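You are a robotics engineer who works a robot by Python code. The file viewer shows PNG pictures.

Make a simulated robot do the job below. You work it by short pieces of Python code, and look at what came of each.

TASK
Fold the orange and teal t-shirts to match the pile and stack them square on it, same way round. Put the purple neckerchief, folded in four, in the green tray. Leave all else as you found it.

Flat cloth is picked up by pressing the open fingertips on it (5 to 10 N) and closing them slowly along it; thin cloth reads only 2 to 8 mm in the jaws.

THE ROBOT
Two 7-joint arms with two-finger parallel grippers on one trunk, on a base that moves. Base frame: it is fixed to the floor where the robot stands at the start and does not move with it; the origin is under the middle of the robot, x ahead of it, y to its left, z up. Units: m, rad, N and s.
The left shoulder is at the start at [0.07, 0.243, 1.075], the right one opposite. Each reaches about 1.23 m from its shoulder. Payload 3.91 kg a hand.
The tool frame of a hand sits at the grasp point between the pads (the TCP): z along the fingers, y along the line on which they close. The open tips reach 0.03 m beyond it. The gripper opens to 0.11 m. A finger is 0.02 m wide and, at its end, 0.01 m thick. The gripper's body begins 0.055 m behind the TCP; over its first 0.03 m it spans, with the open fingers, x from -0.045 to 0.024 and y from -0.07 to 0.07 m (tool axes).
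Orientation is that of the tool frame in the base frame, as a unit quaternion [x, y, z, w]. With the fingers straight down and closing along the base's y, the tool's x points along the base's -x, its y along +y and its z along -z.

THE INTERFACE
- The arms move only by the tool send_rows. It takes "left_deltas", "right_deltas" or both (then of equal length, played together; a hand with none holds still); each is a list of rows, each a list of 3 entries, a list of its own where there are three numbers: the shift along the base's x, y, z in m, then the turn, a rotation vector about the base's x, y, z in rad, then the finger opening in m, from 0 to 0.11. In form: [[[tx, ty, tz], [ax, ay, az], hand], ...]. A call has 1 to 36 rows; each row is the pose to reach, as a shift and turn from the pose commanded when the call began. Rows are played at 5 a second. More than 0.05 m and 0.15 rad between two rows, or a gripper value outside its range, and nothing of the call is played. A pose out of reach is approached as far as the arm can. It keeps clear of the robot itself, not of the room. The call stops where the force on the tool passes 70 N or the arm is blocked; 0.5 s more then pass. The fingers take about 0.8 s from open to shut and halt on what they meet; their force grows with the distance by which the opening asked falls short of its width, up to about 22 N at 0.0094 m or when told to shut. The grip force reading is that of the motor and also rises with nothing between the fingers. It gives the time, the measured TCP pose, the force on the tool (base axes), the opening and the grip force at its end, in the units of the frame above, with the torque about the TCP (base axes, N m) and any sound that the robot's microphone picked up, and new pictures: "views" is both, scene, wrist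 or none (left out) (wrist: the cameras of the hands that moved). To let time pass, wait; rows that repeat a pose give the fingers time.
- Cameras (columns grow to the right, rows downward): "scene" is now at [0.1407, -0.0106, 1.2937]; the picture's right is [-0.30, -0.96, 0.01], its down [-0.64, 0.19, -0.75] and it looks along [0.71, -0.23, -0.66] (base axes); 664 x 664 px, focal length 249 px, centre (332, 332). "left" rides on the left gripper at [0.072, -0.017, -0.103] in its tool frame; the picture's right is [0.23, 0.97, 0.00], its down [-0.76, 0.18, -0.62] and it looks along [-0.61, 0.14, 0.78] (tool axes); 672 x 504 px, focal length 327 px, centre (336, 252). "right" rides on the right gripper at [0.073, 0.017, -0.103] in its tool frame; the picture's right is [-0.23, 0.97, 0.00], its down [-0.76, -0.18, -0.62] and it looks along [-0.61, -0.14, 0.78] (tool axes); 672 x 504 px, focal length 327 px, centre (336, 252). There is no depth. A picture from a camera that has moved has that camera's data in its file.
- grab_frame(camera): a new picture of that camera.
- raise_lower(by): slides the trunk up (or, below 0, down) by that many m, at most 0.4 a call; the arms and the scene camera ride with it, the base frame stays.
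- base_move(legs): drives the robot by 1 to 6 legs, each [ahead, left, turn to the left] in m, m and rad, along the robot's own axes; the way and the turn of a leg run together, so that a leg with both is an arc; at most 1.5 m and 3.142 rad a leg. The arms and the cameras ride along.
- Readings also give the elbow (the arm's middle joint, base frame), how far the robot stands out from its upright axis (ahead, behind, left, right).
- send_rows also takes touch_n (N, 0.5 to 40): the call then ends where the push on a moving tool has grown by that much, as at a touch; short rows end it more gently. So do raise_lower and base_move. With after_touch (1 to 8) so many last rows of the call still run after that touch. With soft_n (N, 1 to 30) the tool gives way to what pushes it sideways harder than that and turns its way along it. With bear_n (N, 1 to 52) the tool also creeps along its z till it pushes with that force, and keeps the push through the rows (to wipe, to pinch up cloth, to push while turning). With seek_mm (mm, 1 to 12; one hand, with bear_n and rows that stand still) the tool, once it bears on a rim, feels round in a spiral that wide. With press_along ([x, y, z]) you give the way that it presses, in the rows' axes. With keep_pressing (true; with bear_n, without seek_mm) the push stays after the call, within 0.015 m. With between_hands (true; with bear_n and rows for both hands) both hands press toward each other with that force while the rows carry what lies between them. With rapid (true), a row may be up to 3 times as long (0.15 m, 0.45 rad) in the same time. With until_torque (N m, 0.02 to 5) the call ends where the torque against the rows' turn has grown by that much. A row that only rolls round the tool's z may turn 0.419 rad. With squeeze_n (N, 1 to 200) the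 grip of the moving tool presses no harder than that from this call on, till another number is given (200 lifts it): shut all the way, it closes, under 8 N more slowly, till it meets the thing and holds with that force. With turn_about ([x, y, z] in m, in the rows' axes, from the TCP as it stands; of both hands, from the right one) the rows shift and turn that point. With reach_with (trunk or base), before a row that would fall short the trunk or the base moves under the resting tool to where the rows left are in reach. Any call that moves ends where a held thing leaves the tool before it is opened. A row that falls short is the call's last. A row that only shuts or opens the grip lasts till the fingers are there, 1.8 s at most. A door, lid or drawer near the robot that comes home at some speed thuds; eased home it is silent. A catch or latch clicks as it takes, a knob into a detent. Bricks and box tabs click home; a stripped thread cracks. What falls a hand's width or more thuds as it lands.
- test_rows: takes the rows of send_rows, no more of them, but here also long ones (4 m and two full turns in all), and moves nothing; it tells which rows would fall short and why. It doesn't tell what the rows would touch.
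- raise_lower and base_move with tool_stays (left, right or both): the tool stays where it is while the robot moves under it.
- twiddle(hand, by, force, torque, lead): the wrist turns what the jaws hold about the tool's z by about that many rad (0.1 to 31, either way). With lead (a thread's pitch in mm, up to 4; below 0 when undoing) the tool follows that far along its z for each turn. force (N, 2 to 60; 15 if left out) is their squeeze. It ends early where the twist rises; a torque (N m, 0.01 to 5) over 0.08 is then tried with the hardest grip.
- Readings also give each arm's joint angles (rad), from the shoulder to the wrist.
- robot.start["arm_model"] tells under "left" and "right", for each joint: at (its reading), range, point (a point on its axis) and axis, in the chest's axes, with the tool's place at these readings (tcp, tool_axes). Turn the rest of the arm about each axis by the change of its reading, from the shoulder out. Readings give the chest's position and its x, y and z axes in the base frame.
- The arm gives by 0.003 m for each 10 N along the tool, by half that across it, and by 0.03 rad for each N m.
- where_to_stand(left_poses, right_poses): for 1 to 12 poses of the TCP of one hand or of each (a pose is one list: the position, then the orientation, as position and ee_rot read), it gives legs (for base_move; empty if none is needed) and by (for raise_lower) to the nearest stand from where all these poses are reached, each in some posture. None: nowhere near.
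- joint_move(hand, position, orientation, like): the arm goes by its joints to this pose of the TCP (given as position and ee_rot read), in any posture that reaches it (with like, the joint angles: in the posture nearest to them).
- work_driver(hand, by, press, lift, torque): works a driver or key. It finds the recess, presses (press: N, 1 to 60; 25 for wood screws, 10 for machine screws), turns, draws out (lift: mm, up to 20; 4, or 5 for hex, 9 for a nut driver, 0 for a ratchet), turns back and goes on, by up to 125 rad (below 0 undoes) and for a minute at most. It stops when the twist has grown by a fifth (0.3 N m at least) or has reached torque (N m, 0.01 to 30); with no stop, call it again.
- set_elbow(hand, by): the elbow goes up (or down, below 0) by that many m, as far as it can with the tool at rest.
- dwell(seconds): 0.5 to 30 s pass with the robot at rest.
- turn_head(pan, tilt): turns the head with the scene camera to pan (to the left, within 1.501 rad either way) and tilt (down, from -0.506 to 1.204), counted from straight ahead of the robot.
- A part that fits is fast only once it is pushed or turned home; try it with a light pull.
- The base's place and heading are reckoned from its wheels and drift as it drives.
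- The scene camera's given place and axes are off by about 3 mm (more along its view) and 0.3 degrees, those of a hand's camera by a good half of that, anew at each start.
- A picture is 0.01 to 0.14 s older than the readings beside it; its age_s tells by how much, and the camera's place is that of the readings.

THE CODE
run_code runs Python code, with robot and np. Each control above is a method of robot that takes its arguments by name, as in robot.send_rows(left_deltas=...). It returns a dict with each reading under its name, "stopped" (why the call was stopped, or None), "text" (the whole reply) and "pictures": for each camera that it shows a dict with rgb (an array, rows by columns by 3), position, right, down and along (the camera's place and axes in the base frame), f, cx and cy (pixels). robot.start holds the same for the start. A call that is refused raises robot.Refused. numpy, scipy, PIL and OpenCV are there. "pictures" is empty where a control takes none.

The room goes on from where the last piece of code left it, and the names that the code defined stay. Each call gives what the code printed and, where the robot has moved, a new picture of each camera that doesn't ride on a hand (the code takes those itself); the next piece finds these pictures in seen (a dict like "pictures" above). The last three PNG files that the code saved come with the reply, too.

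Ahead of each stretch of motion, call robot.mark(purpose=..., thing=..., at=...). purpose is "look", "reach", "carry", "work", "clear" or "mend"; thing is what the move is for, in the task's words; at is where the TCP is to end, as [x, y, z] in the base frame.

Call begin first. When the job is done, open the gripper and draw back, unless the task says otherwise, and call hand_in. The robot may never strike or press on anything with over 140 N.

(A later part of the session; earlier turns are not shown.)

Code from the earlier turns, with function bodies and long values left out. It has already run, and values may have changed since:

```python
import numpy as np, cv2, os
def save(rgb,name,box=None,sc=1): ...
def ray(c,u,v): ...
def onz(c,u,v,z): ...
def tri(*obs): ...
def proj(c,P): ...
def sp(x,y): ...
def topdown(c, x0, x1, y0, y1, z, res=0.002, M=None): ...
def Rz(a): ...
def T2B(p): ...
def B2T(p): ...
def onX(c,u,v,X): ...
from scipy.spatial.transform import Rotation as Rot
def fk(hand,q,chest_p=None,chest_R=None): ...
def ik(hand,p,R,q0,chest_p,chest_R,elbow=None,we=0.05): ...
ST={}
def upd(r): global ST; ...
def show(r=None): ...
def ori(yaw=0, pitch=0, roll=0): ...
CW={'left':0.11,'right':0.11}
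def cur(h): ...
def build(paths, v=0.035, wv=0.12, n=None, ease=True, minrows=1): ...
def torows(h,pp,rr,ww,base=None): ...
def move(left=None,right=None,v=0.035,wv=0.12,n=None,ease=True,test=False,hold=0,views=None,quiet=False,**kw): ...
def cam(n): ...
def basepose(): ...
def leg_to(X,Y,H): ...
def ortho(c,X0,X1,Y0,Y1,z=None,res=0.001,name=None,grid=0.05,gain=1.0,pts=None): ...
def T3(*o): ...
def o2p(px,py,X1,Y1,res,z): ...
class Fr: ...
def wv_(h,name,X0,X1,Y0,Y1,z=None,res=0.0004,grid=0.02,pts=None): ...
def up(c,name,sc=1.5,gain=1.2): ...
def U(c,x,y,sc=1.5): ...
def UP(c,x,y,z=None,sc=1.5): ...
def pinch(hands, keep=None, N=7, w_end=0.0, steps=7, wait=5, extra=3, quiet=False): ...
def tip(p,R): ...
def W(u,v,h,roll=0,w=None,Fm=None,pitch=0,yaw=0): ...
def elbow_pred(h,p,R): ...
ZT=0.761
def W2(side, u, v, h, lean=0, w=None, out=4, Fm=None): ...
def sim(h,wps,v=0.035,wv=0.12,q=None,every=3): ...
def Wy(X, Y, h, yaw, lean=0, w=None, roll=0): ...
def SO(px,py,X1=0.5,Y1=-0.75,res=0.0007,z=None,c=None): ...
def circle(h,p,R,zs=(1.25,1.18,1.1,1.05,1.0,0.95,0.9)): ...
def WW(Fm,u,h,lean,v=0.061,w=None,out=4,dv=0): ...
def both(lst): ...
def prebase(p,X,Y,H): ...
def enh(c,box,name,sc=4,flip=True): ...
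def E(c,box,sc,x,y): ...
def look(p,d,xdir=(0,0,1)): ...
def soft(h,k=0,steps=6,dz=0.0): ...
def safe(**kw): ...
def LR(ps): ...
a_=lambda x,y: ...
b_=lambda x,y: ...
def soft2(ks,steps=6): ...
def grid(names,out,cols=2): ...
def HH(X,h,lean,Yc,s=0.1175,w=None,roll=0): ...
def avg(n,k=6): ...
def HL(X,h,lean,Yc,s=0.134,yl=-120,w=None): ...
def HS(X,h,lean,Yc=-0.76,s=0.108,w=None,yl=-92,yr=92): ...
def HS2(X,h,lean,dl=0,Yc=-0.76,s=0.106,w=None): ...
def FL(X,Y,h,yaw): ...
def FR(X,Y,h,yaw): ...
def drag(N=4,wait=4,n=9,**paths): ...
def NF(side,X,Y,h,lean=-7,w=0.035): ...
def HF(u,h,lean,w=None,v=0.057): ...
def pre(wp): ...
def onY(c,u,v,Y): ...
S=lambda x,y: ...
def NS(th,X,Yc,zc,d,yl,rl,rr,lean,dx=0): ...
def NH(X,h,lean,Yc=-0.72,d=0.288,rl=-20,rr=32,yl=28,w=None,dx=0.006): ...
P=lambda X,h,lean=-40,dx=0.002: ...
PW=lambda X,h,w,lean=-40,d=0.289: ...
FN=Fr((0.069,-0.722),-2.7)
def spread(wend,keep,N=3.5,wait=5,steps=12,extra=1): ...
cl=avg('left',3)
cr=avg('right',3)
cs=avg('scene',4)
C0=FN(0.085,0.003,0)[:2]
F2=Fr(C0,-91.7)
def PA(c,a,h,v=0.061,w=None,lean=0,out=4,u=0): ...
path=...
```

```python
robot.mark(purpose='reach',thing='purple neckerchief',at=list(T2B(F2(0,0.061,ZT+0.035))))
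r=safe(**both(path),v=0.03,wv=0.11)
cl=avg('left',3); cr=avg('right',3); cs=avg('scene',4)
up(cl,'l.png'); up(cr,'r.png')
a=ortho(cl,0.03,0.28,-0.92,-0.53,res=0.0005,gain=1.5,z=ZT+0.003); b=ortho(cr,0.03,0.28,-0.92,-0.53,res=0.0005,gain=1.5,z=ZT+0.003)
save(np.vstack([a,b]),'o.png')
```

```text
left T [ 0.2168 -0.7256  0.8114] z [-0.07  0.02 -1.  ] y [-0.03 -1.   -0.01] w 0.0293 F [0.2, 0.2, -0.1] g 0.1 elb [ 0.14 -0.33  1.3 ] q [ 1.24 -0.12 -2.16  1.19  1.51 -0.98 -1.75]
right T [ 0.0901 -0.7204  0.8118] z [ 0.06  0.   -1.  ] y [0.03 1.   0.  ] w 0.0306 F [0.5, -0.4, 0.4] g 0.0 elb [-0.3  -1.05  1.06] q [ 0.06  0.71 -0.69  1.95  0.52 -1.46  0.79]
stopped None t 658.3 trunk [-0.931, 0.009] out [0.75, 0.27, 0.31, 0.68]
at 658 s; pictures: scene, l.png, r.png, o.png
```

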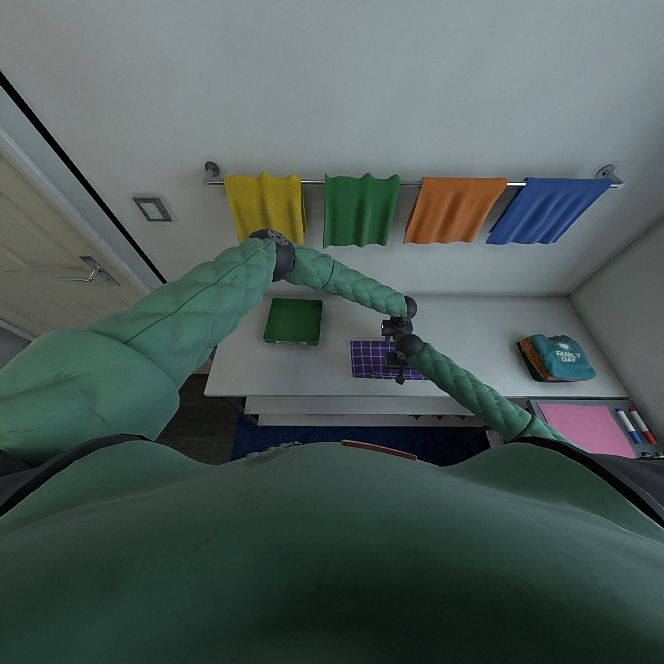

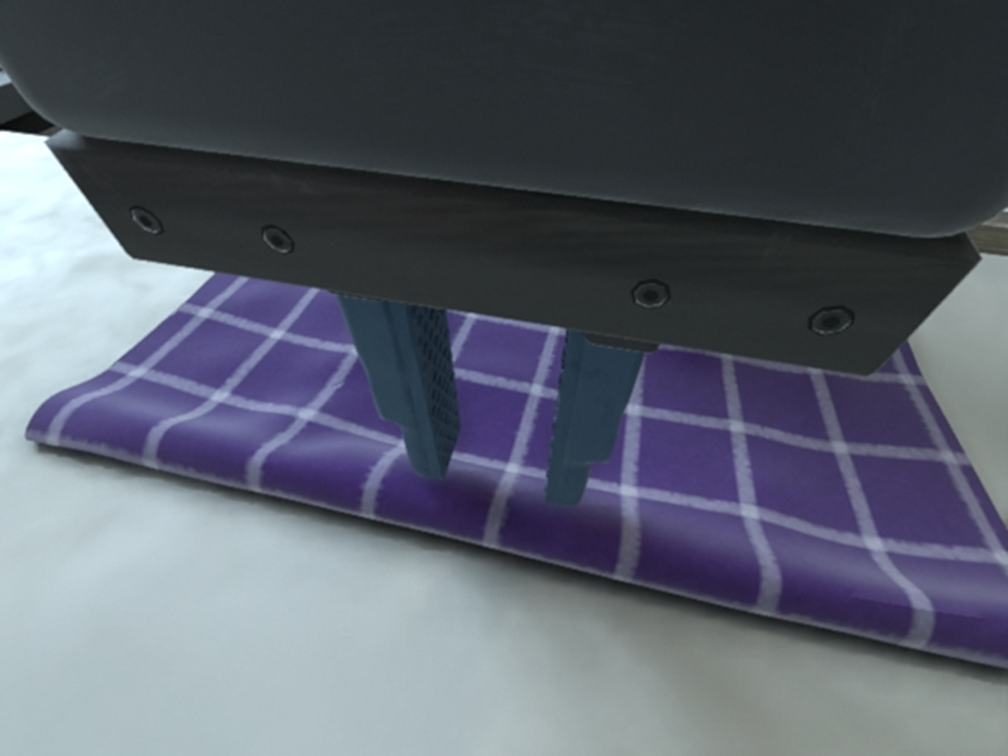

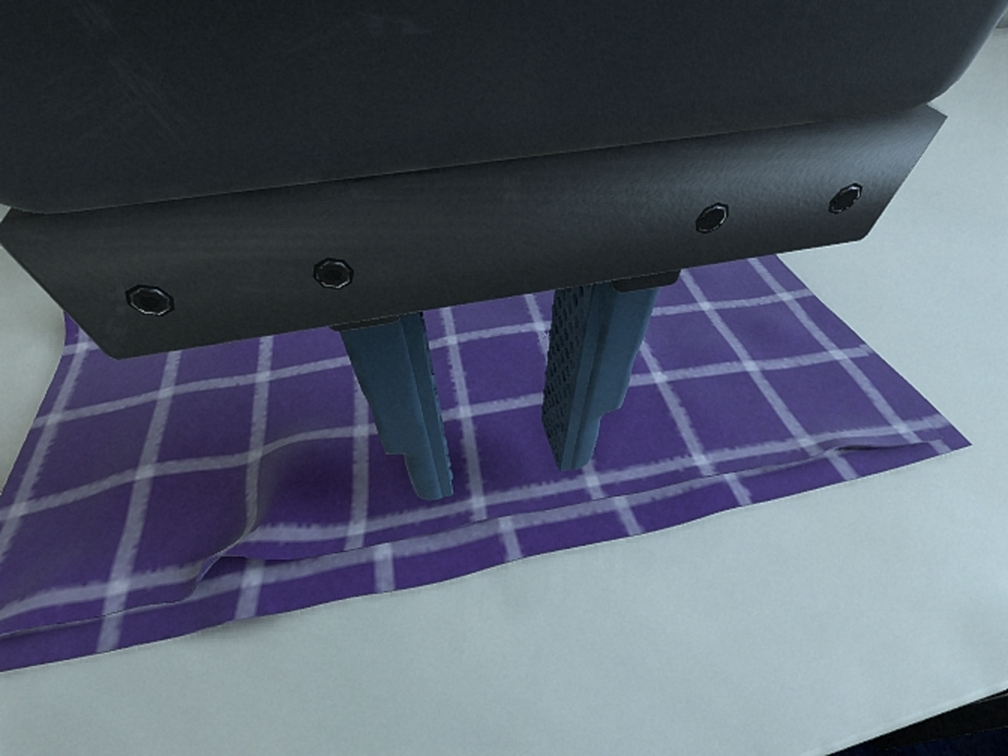

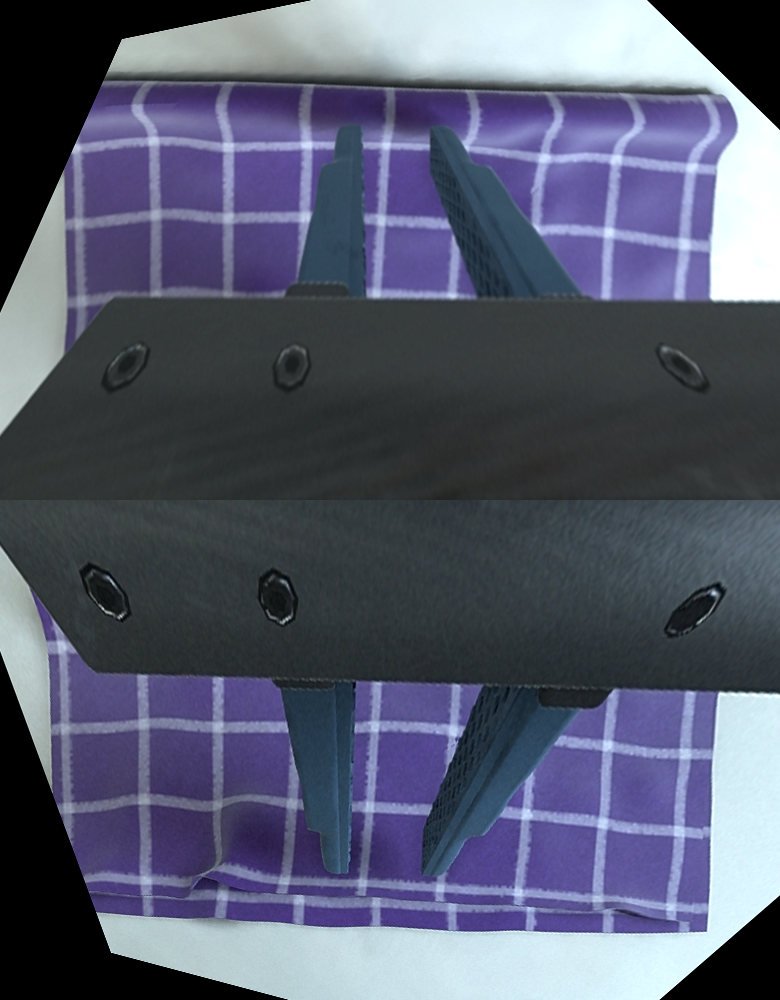

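```python
C1=np.array([0.158,-0.7228]); A1=-92.3
r=safe(**both([PA(C1,A1,0.012,0.06,0.03),PA(C1,A1,0.005,0.06,0.03)]),n=3,quiet=True)
r=pinch(['left','right'],N=7,steps=7,wait=5)
cl=avg('left',3); cr=avg('right',3)
up(cl,'l.png'); up(cr,'r.png')
```

```text
left T [ 0.22   -0.7254  0.792 ] z [-0.07  0.   -1.  ] y [-0.05 -1.    0.  ] w 0.002 F [-1.3, -0.1, 7.6] g 21.9 elb [ 0.14 -0.33  1.28] q [ 1.21 -0.13 -2.15  1.15  1.5  -0.96 -1.8 ]
right T [ 0.0972 -0.7205  0.7937] z [ 0.07  0.   -1.  ] y [0.04 1.   0.01] w 0.0018 F [1.1, 1.0, 6.4] g 22.1 elb [-0.3  -1.04  1.06] q [ 0.07  0.69 -0.7   1.91  0.51 -1.43  0.78]
stopped None t 664.5 trunk [-0.931, 0.009] out [0.75, 0.27, 0.31, 0.67]
at 665 s; pictures: scene, l.png, r.png
```

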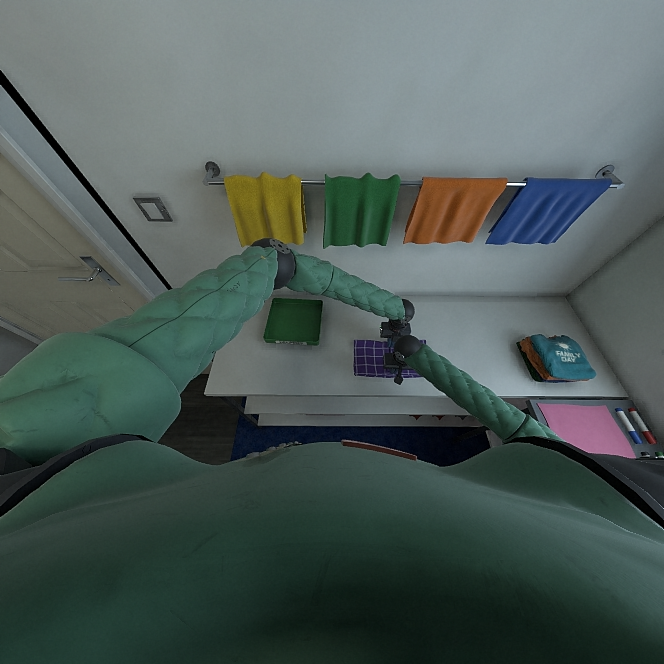

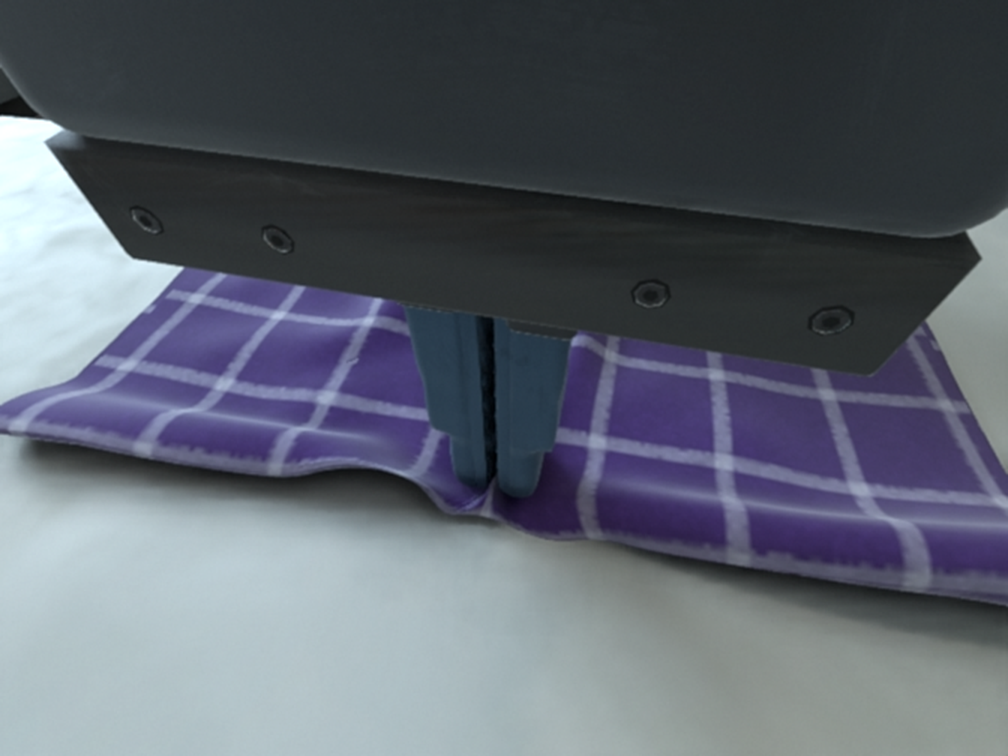

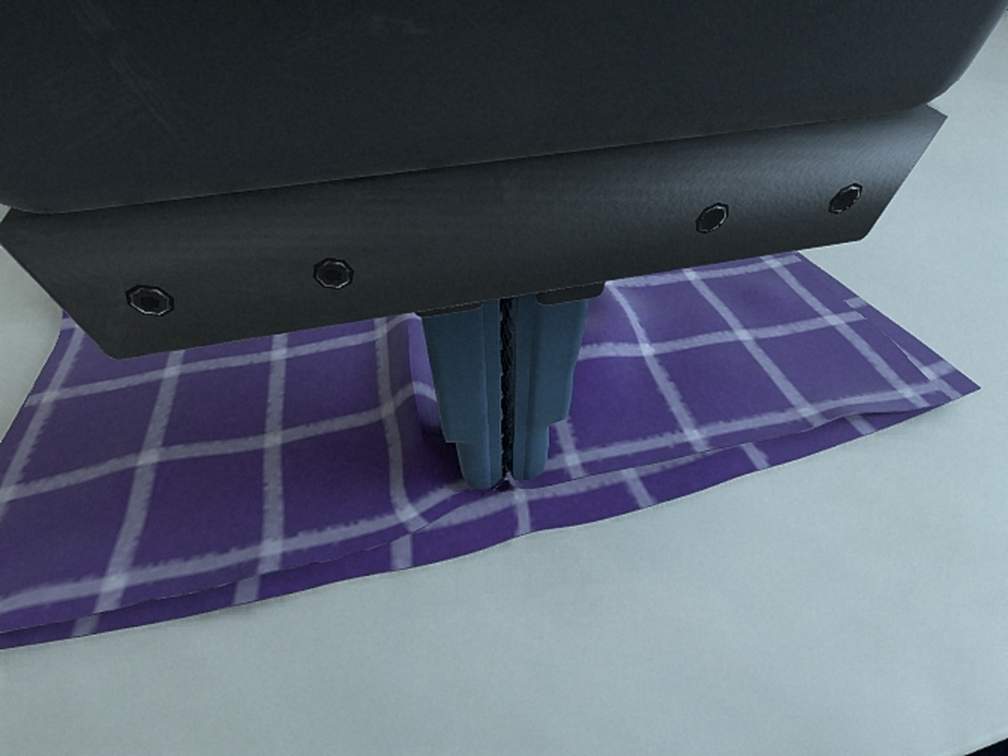

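```python
a=ortho(cl,0.03,0.28,-0.92,-0.53,res=0.0005,gain=1.5,z=ZT+0.003); b=ortho(cr,0.03,0.28,-0.92,-0.53,res=0.0005,gain=1.5,z=ZT+0.002)
save(np.vstack([a,b]),'o.png')
enh(cr,(230,270,450,400),'r.png',sc=5); enh(cl,(220,260,440,390),'l.png',sc=5)
```

```text
at 665 s; pictures: o.png, r.png, l.png
```

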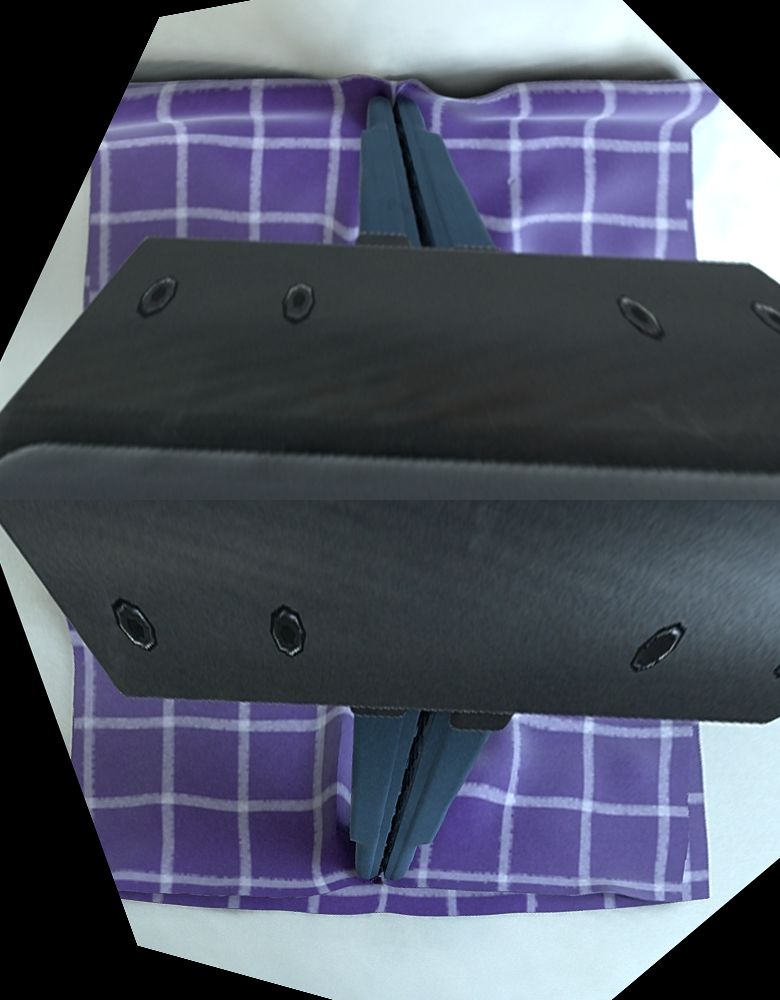

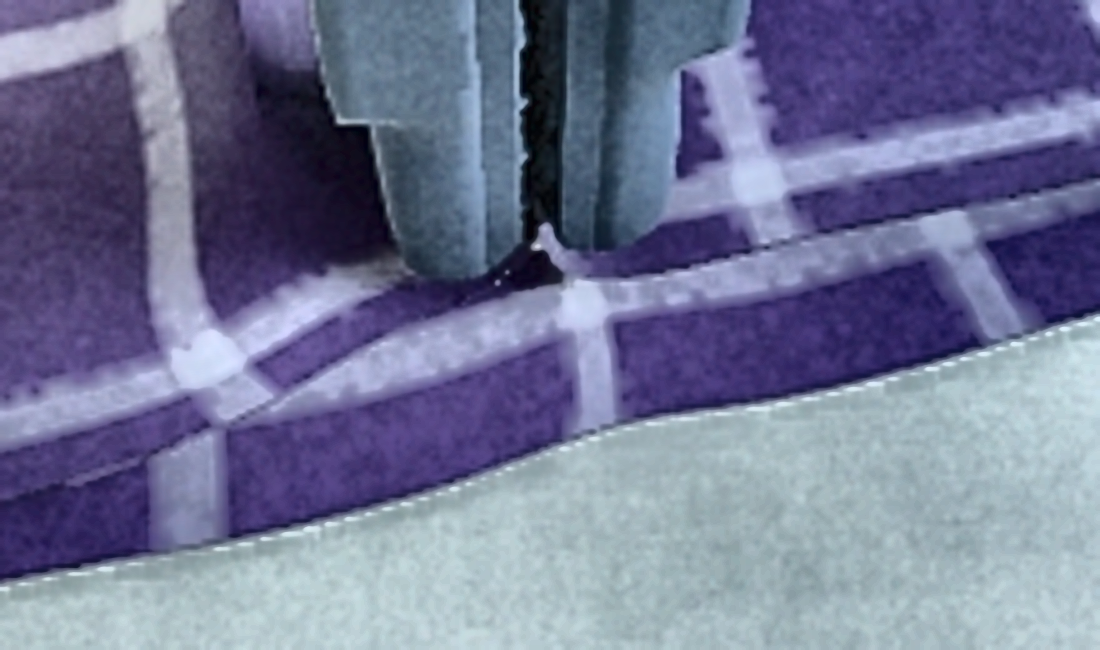

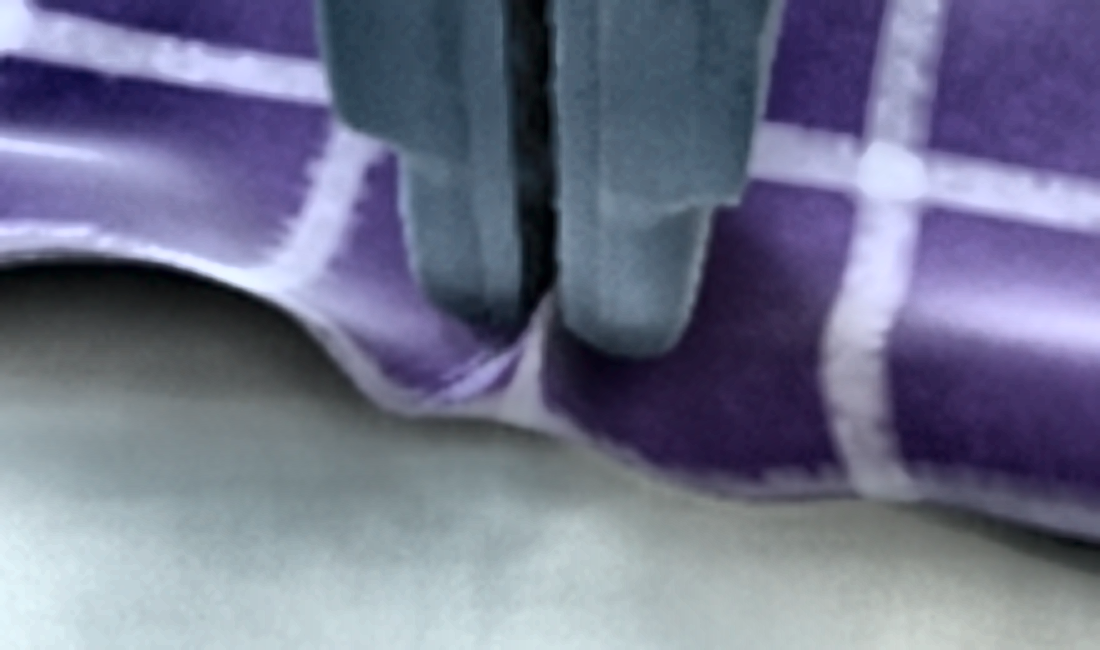

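```python
robot.mark(purpose='work',thing='purple neckerchief',at=list(T2B(Fr(C1,A1)(0,0.06,ZT+0.056))))
r=safe(**both([PA(C1,A1,0.026,0.06,0.0)]),n=4)
cl=avg('left',3); cr=avg('right',3)
up(cl,'l.png'); up(cr,'r.png')
```

```text
left T [ 0.2195 -0.7252  0.8148] z [-0.07  0.   -1.  ] y [-0.04 -1.    0.  ] w 0.002 F [-0.9, -0.4, -0.9] g 21.9 elb [ 0.14 -0.32  1.29] q [ 1.24 -0.11 -2.14  1.2   1.49 -0.98 -1.76]
right T [ 0.0961 -0.7206  0.8135] z [ 0.07 -0.01 -1.  ] y [ 0.05  1.   -0.  ] w 0.0018 F [1.3, 0.3, 0.3] g 22.1 elb [-0.3  -1.04  1.06] q [ 0.07  0.7  -0.69  1.95  0.51 -1.47  0.8 ]
stopped None t 665.8 trunk [-0.931, 0.009] out [0.75, 0.27, 0.31, 0.68]
at 666 s; pictures: scene, l.png, r.png
```

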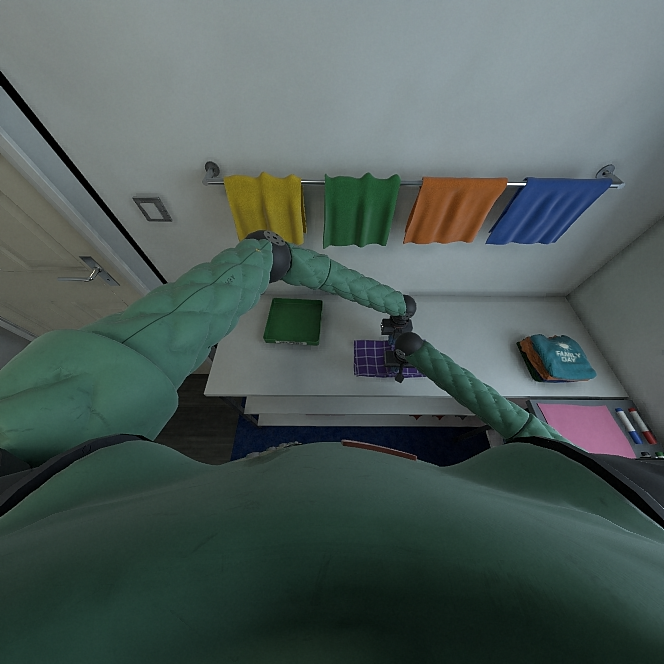

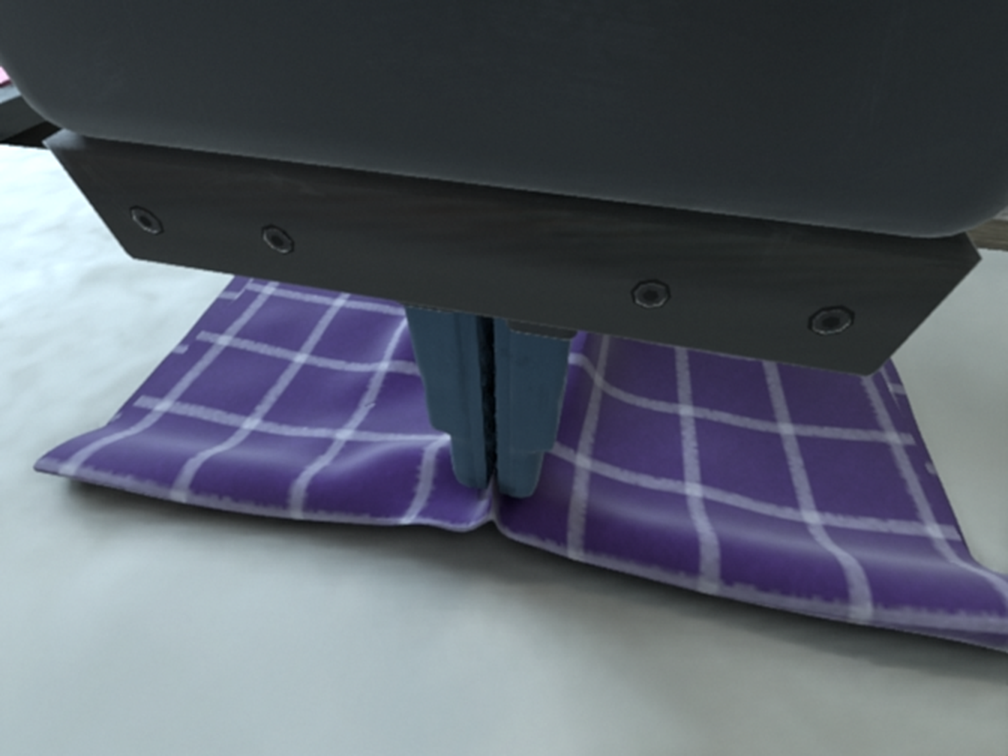

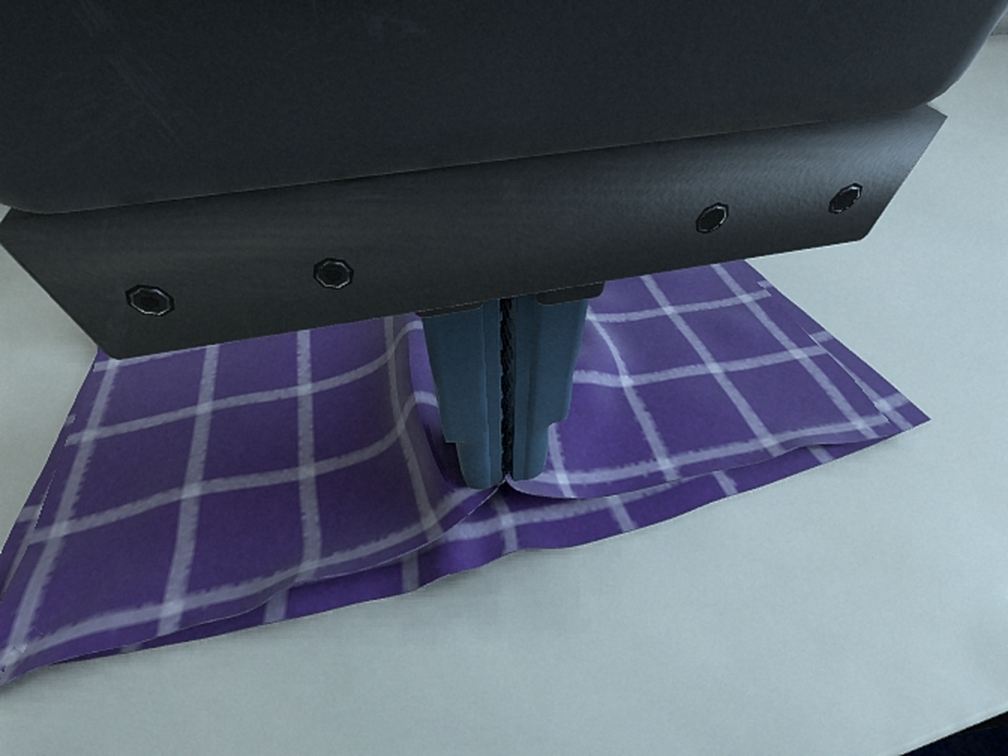

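```python
robot.mark(purpose='mend',thing='purple neckerchief',at=list(T2B(Fr(C1,A1)(0,-0.06,ZT+0.033))))
r=safe(left=[PA(C1,A1,0.008,0.06,0.0)[0]],right=[PA(C1,A1,0.004,0.06,0.0)[1]],n=3,quiet=True)
CW['right']=0.002
r=spread({'right':0.032},{'right':0},N=4,wait=3,steps=4,extra=1)
cl=avg('left',3); cr=avg('right',3)
up(cl,'l.png'); up(cr,'r.png')
b=ortho(cr,0.03,0.2,-0.92,-0.53,res=0.0004,gain=1.5,z=ZT+0.002,name='o.png',grid=0.02)
```

```text
left T [ 0.2202 -0.7247  0.7987] z [-0.07  0.   -1.  ] y [-0.04 -1.    0.  ] w 0.002 F [0.2, -0.1, -0.1] g 22.1 elb [ 0.14 -0.32  1.28] q [ 1.21 -0.12 -2.14  1.17  1.48 -0.97 -1.77]
right T [ 0.0954 -0.7198  0.7938] z [ 0.06 -0.   -1.  ] y [ 0.04  1.   -0.  ] w 0.0315 F [0.0, -0.3, 4.8] g 0.0 elb [-0.3  -1.04  1.06] q [ 0.06  0.69 -0.7   1.91  0.5  -1.44  0.79]
stopped None t 675.6 trunk [-0.931, 0.009] out [0.75, 0.27, 0.31, 0.67]
at 676 s; pictures: scene, l.png, r.png, o.png
```

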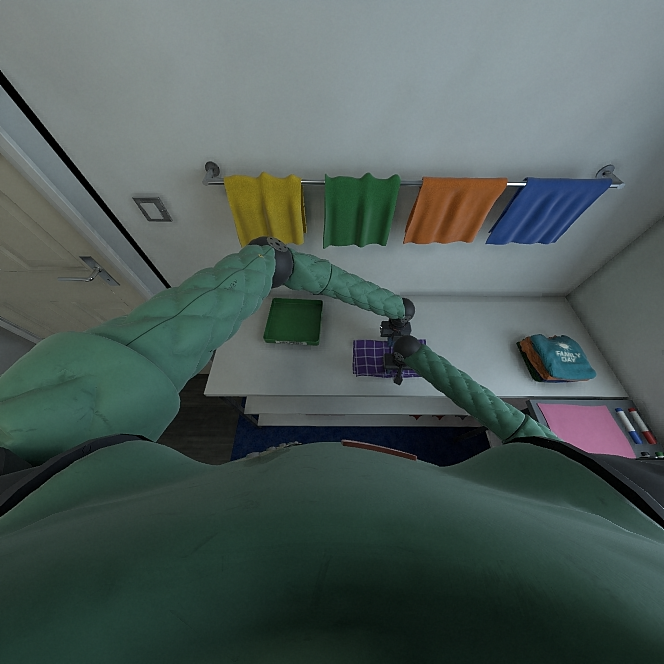

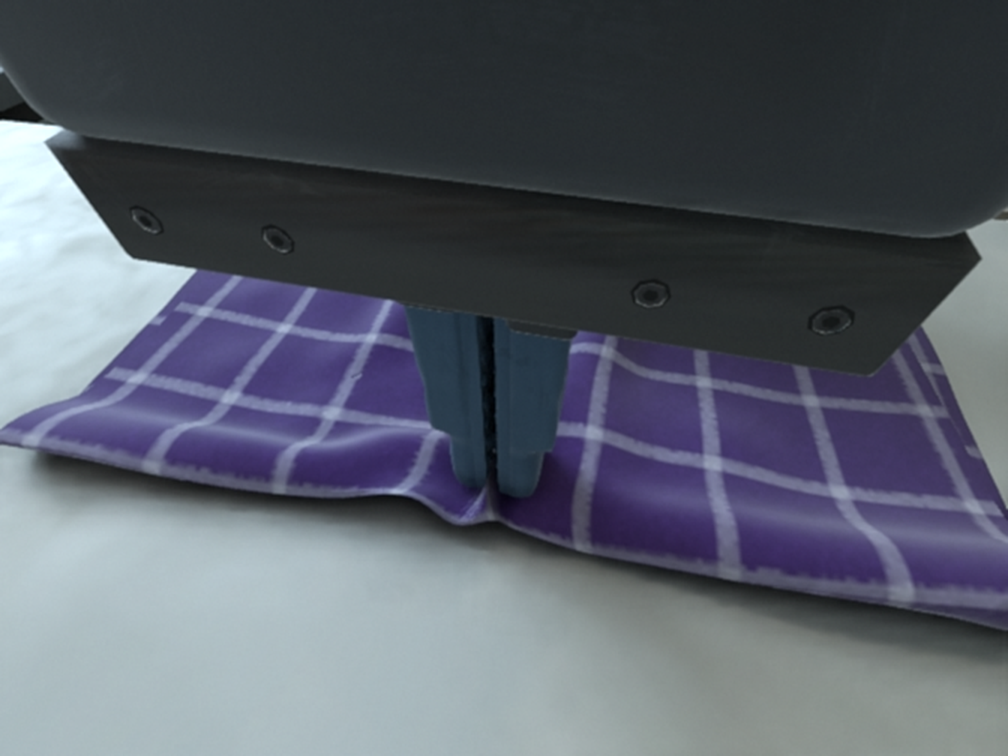

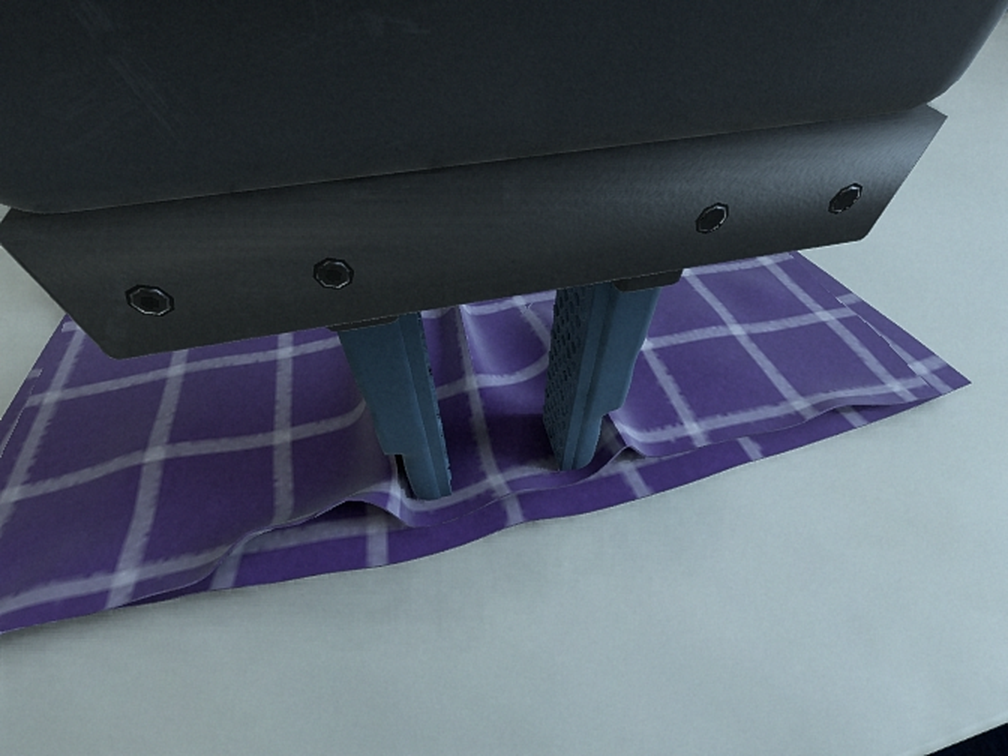

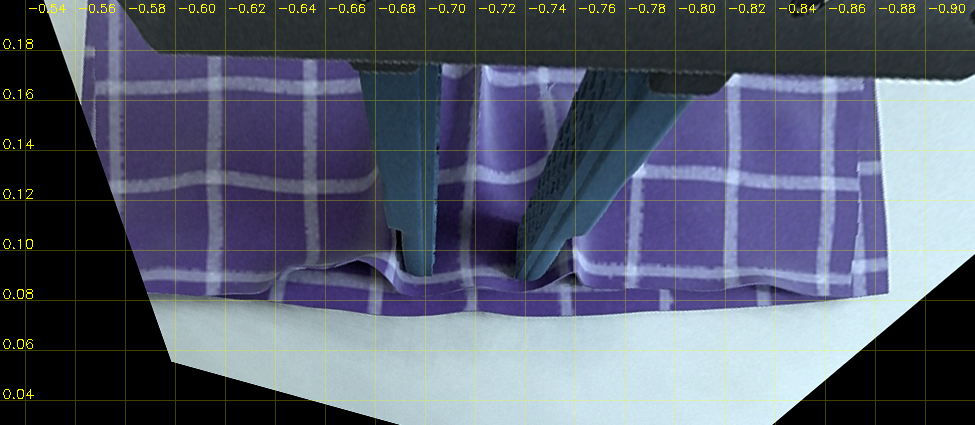

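```python
def RN(X,h,w,out=8,Y=-0.7205): return W2('right',0,0,h,0,w,out,Fr((X,Y),-91.0))
r=safe(right=[RN(0.096,0.009,0.032,5),RN(0.087,0.010,0.032),RN(0.0845,0.0055,0.032)],n=4,quiet=True)
cr0=avg('right',2); up(cr0,'l.png')
r=pinch(['right'],N=7,steps=7,wait=4)
cr=avg('right',3)
up(cr,'r.png'); enh(cr,(230,270,450,400),'o.png',sc=5)
```

```text
left T [ 0.22   -0.7247  0.7988] z [-0.07  0.   -1.  ] y [-0.04 -1.    0.  ] w 0.002 F [0.0, -0.2, -0.1] g 21.9 elb [ 0.14 -0.32  1.28] q [ 1.21 -0.12 -2.14  1.17  1.48 -0.97 -1.77]
right T [ 0.0817 -0.7206  0.7936] z [ 0.14  0.   -0.99] y [0.01 1.   0.  ] w 0.0022 F [-0.5, 0.1, 7.3] g 21.7 elb [-0.32 -1.05  1.06] q [ 0.02  0.71 -0.7   1.95  0.44 -1.37  0.8 ]
stopped None t 681.2 trunk [-0.931, 0.009] out [0.75, 0.27, 0.31, 0.68]
at 681 s; pictures: scene, l.png, r.png, o.png
```

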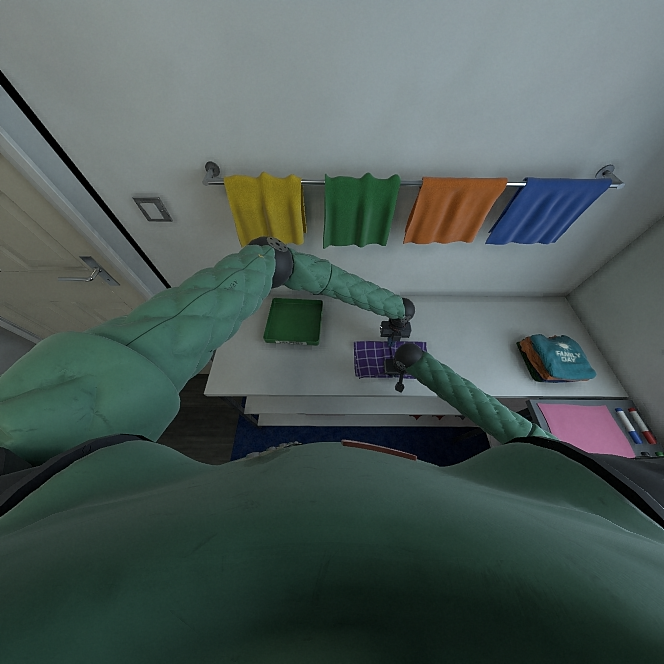

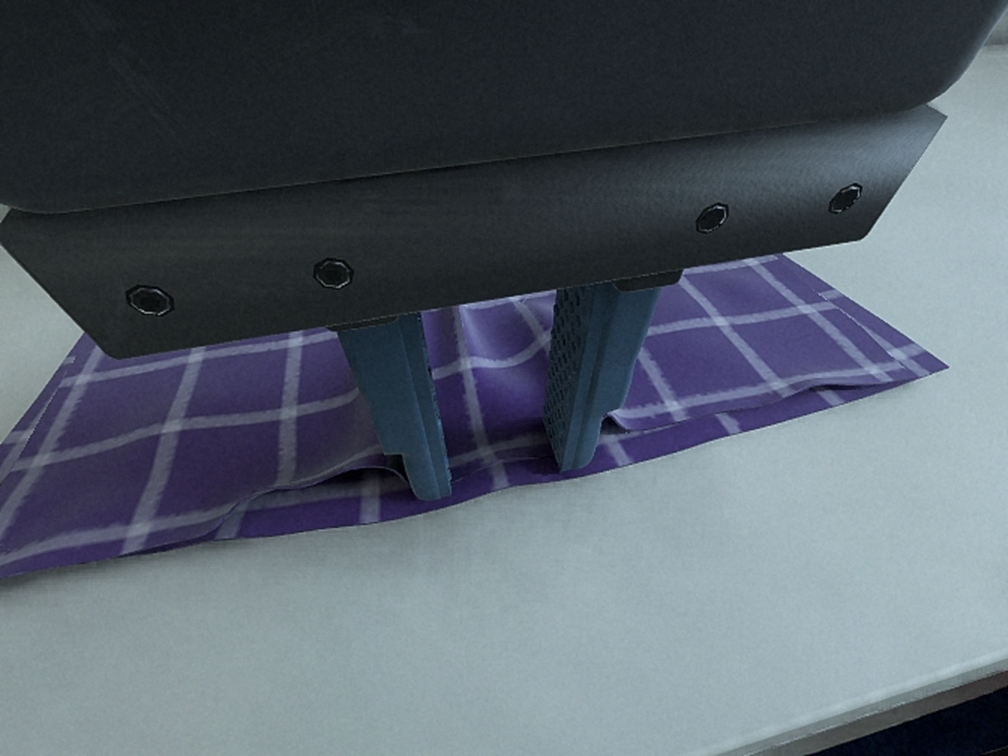

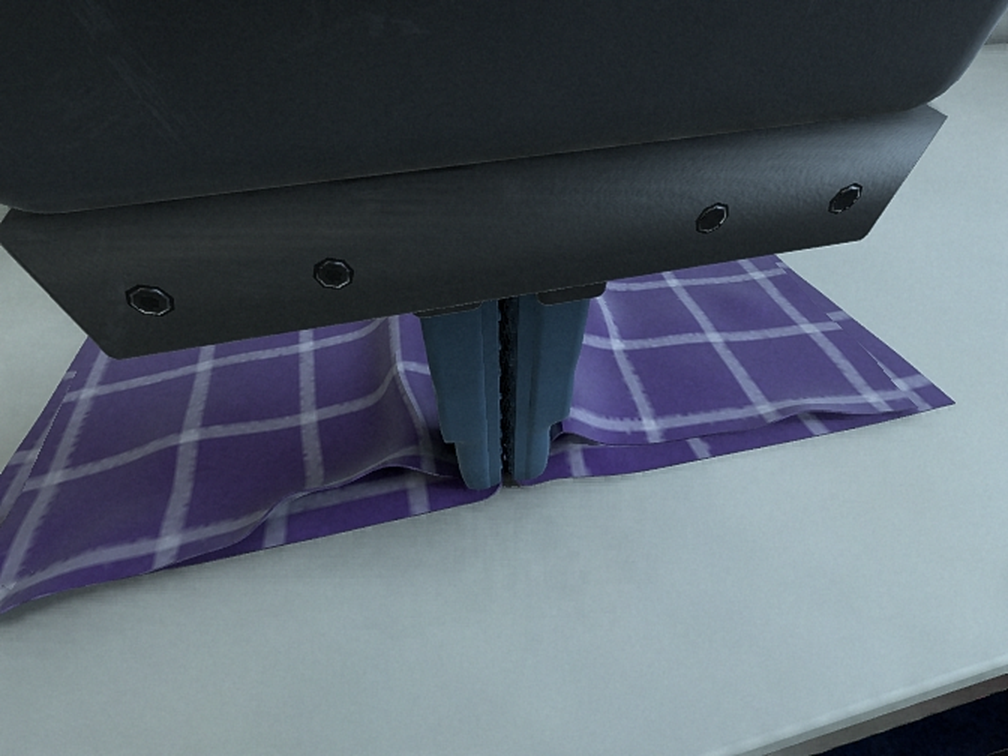

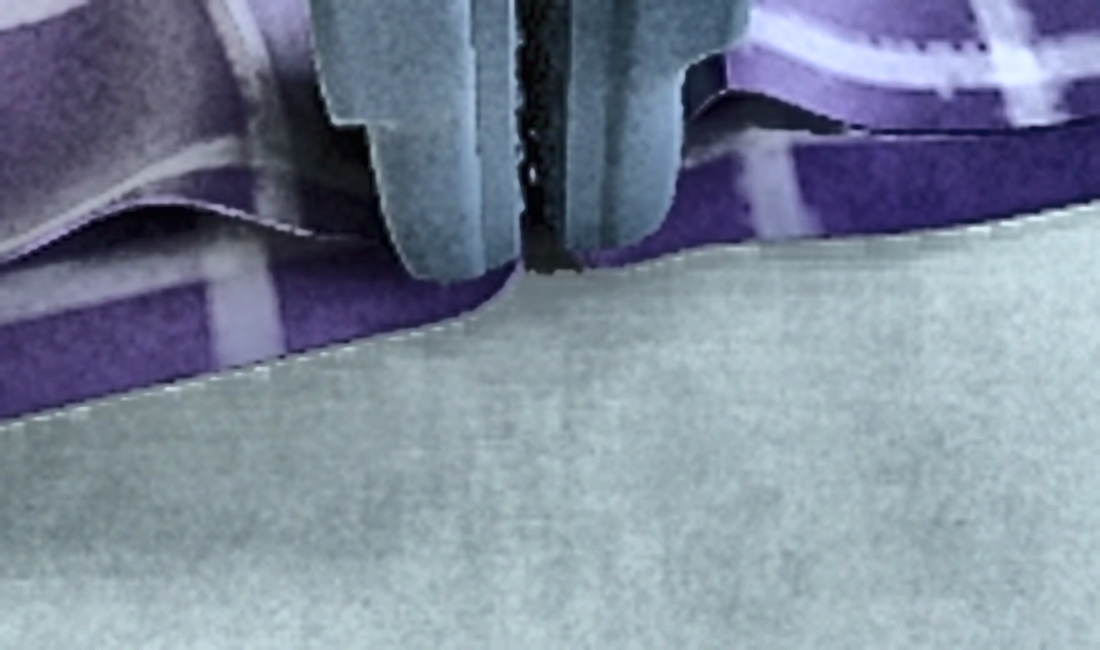

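```python
C2=np.array([0.152,-0.7226]); A2=-91.8
def PB(c,a,h,lean=0,w=None,v=0.0655,ol=4,orr=7):
    Fm=Fr(c,a); return W2('left',0,v,h,lean,w,ol,Fm),W2('right',0,-v,h,lean,w,orr,Fm)
robot.mark(purpose='work',thing='purple neckerchief',at=list(T2B(Fr(C2,A2)(0,0.065,ZT+0.21))))
r=safe(**both([PB(C2,A2,0.03),PB(C2,A2,0.085)]),v=0.018)
cl=avg('left',3); cr=avg('right',3)
up(cl,'l.png'); up(cr,'r.png')
```

```text
left T [ 0.2193 -0.7248  0.876 ] z [-0.07  0.   -1.  ] y [-0.04 -1.    0.  ] w 0.002 F [0.0, 0.0, -0.2] g 21.9 elb [ 0.16 -0.3   1.34] q [ 1.33 -0.08 -2.12  1.32  1.51 -1.01 -1.7 ]
right T [ 0.0822 -0.7204  0.8738] z [ 0.12 -0.01 -0.99] y [ 0.03  1.   -0.  ] w 0.0022 F [0.5, -0.1, 0.0] g 21.9 elb [-0.31 -1.06  1.08] q [ 0.04  0.75 -0.66  2.09  0.5  -1.52  0.84]
stopped None t 683.0 trunk [-0.931, 0.009] out [0.75, 0.27, 0.31, 0.7]
at 683 s; pictures: scene, l.png, r.png
```

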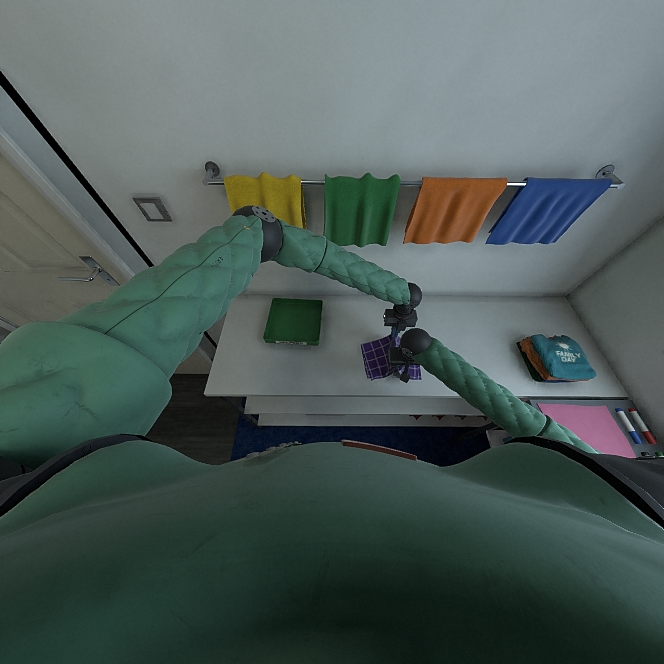

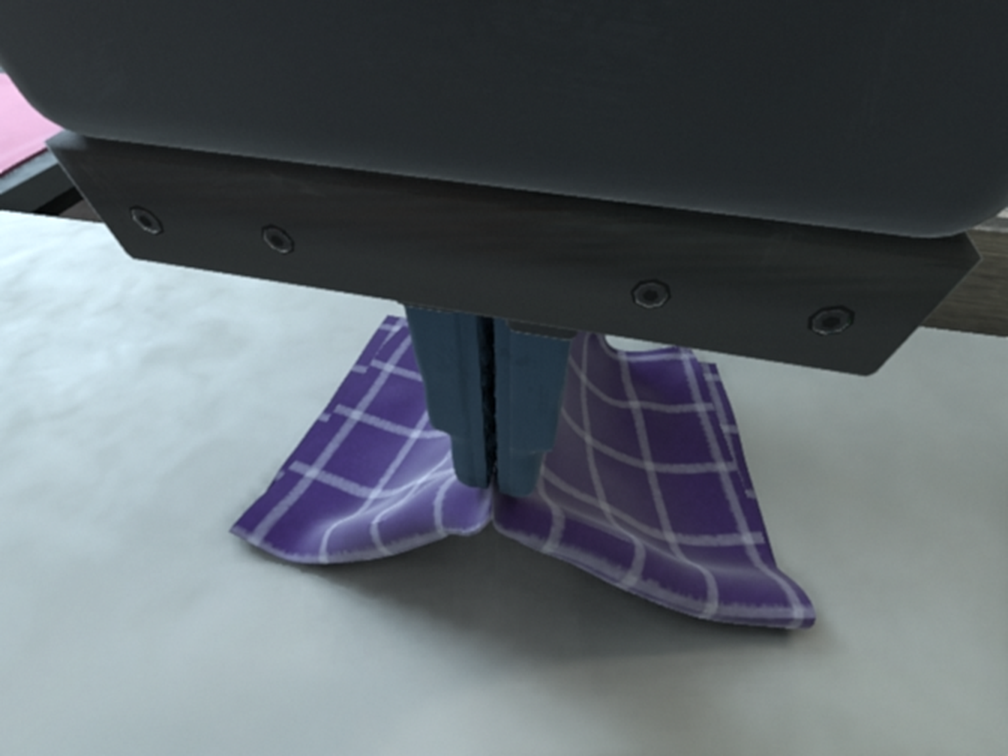

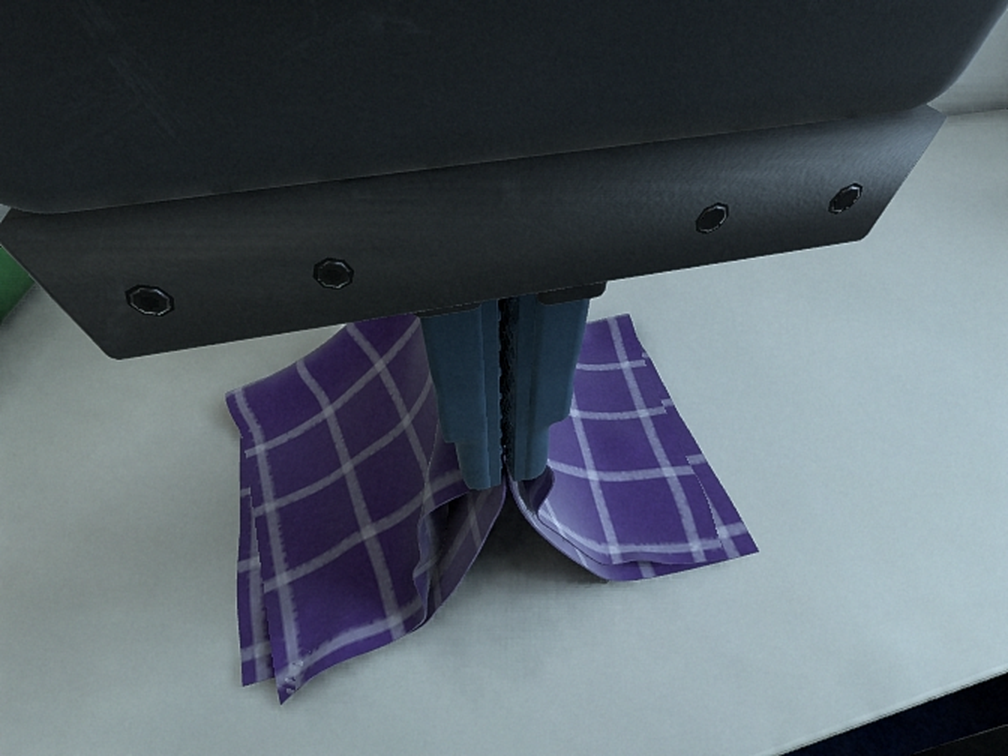

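```python
r=safe(**both([PB(C2,A2,0.15),PB(C2+[0.005,0.01],A2+10,0.19),PB(C2+[0.02,0.05],A2+35,0.205)]),v=0.02,wv=0.08)
cl=avg('left',3); cr=avg('right',3); cs=avg('scene',4)
up(cl,'l.png'); up(cr,'r.png'); enh(cs,(300,250,480,400),'o.png',sc=5,flip=False)
```

```text
left T [ 0.2289 -0.6357  0.996 ] z [-0.07 -0.04 -1.  ] y [ 0.55 -0.84 -0.  ] w 0.002 F [0.2, -0.1, -0.5] g 21.8 elb [ 0.18 -0.19  1.43] q [ 1.5   0.13 -2.07  1.63  1.52 -1.03 -1.05]
right T [ 0.1144 -0.7108  0.9952] z [ 0.1   0.06 -0.99] y [-0.54  0.84 -0.  ] w 0.0022 F [0.4, -0.2, 0.1] g 22.0 elb [-0.24 -1.1   1.13] q [ 0.26  0.84 -0.7   2.21  0.76 -1.62  0.34]
stopped None t 686.4 trunk [-0.931, 0.009] out [0.74, 0.27, 0.36, 0.73]
at 687 s; pictures: scene, l.png, r.png, o.png
```

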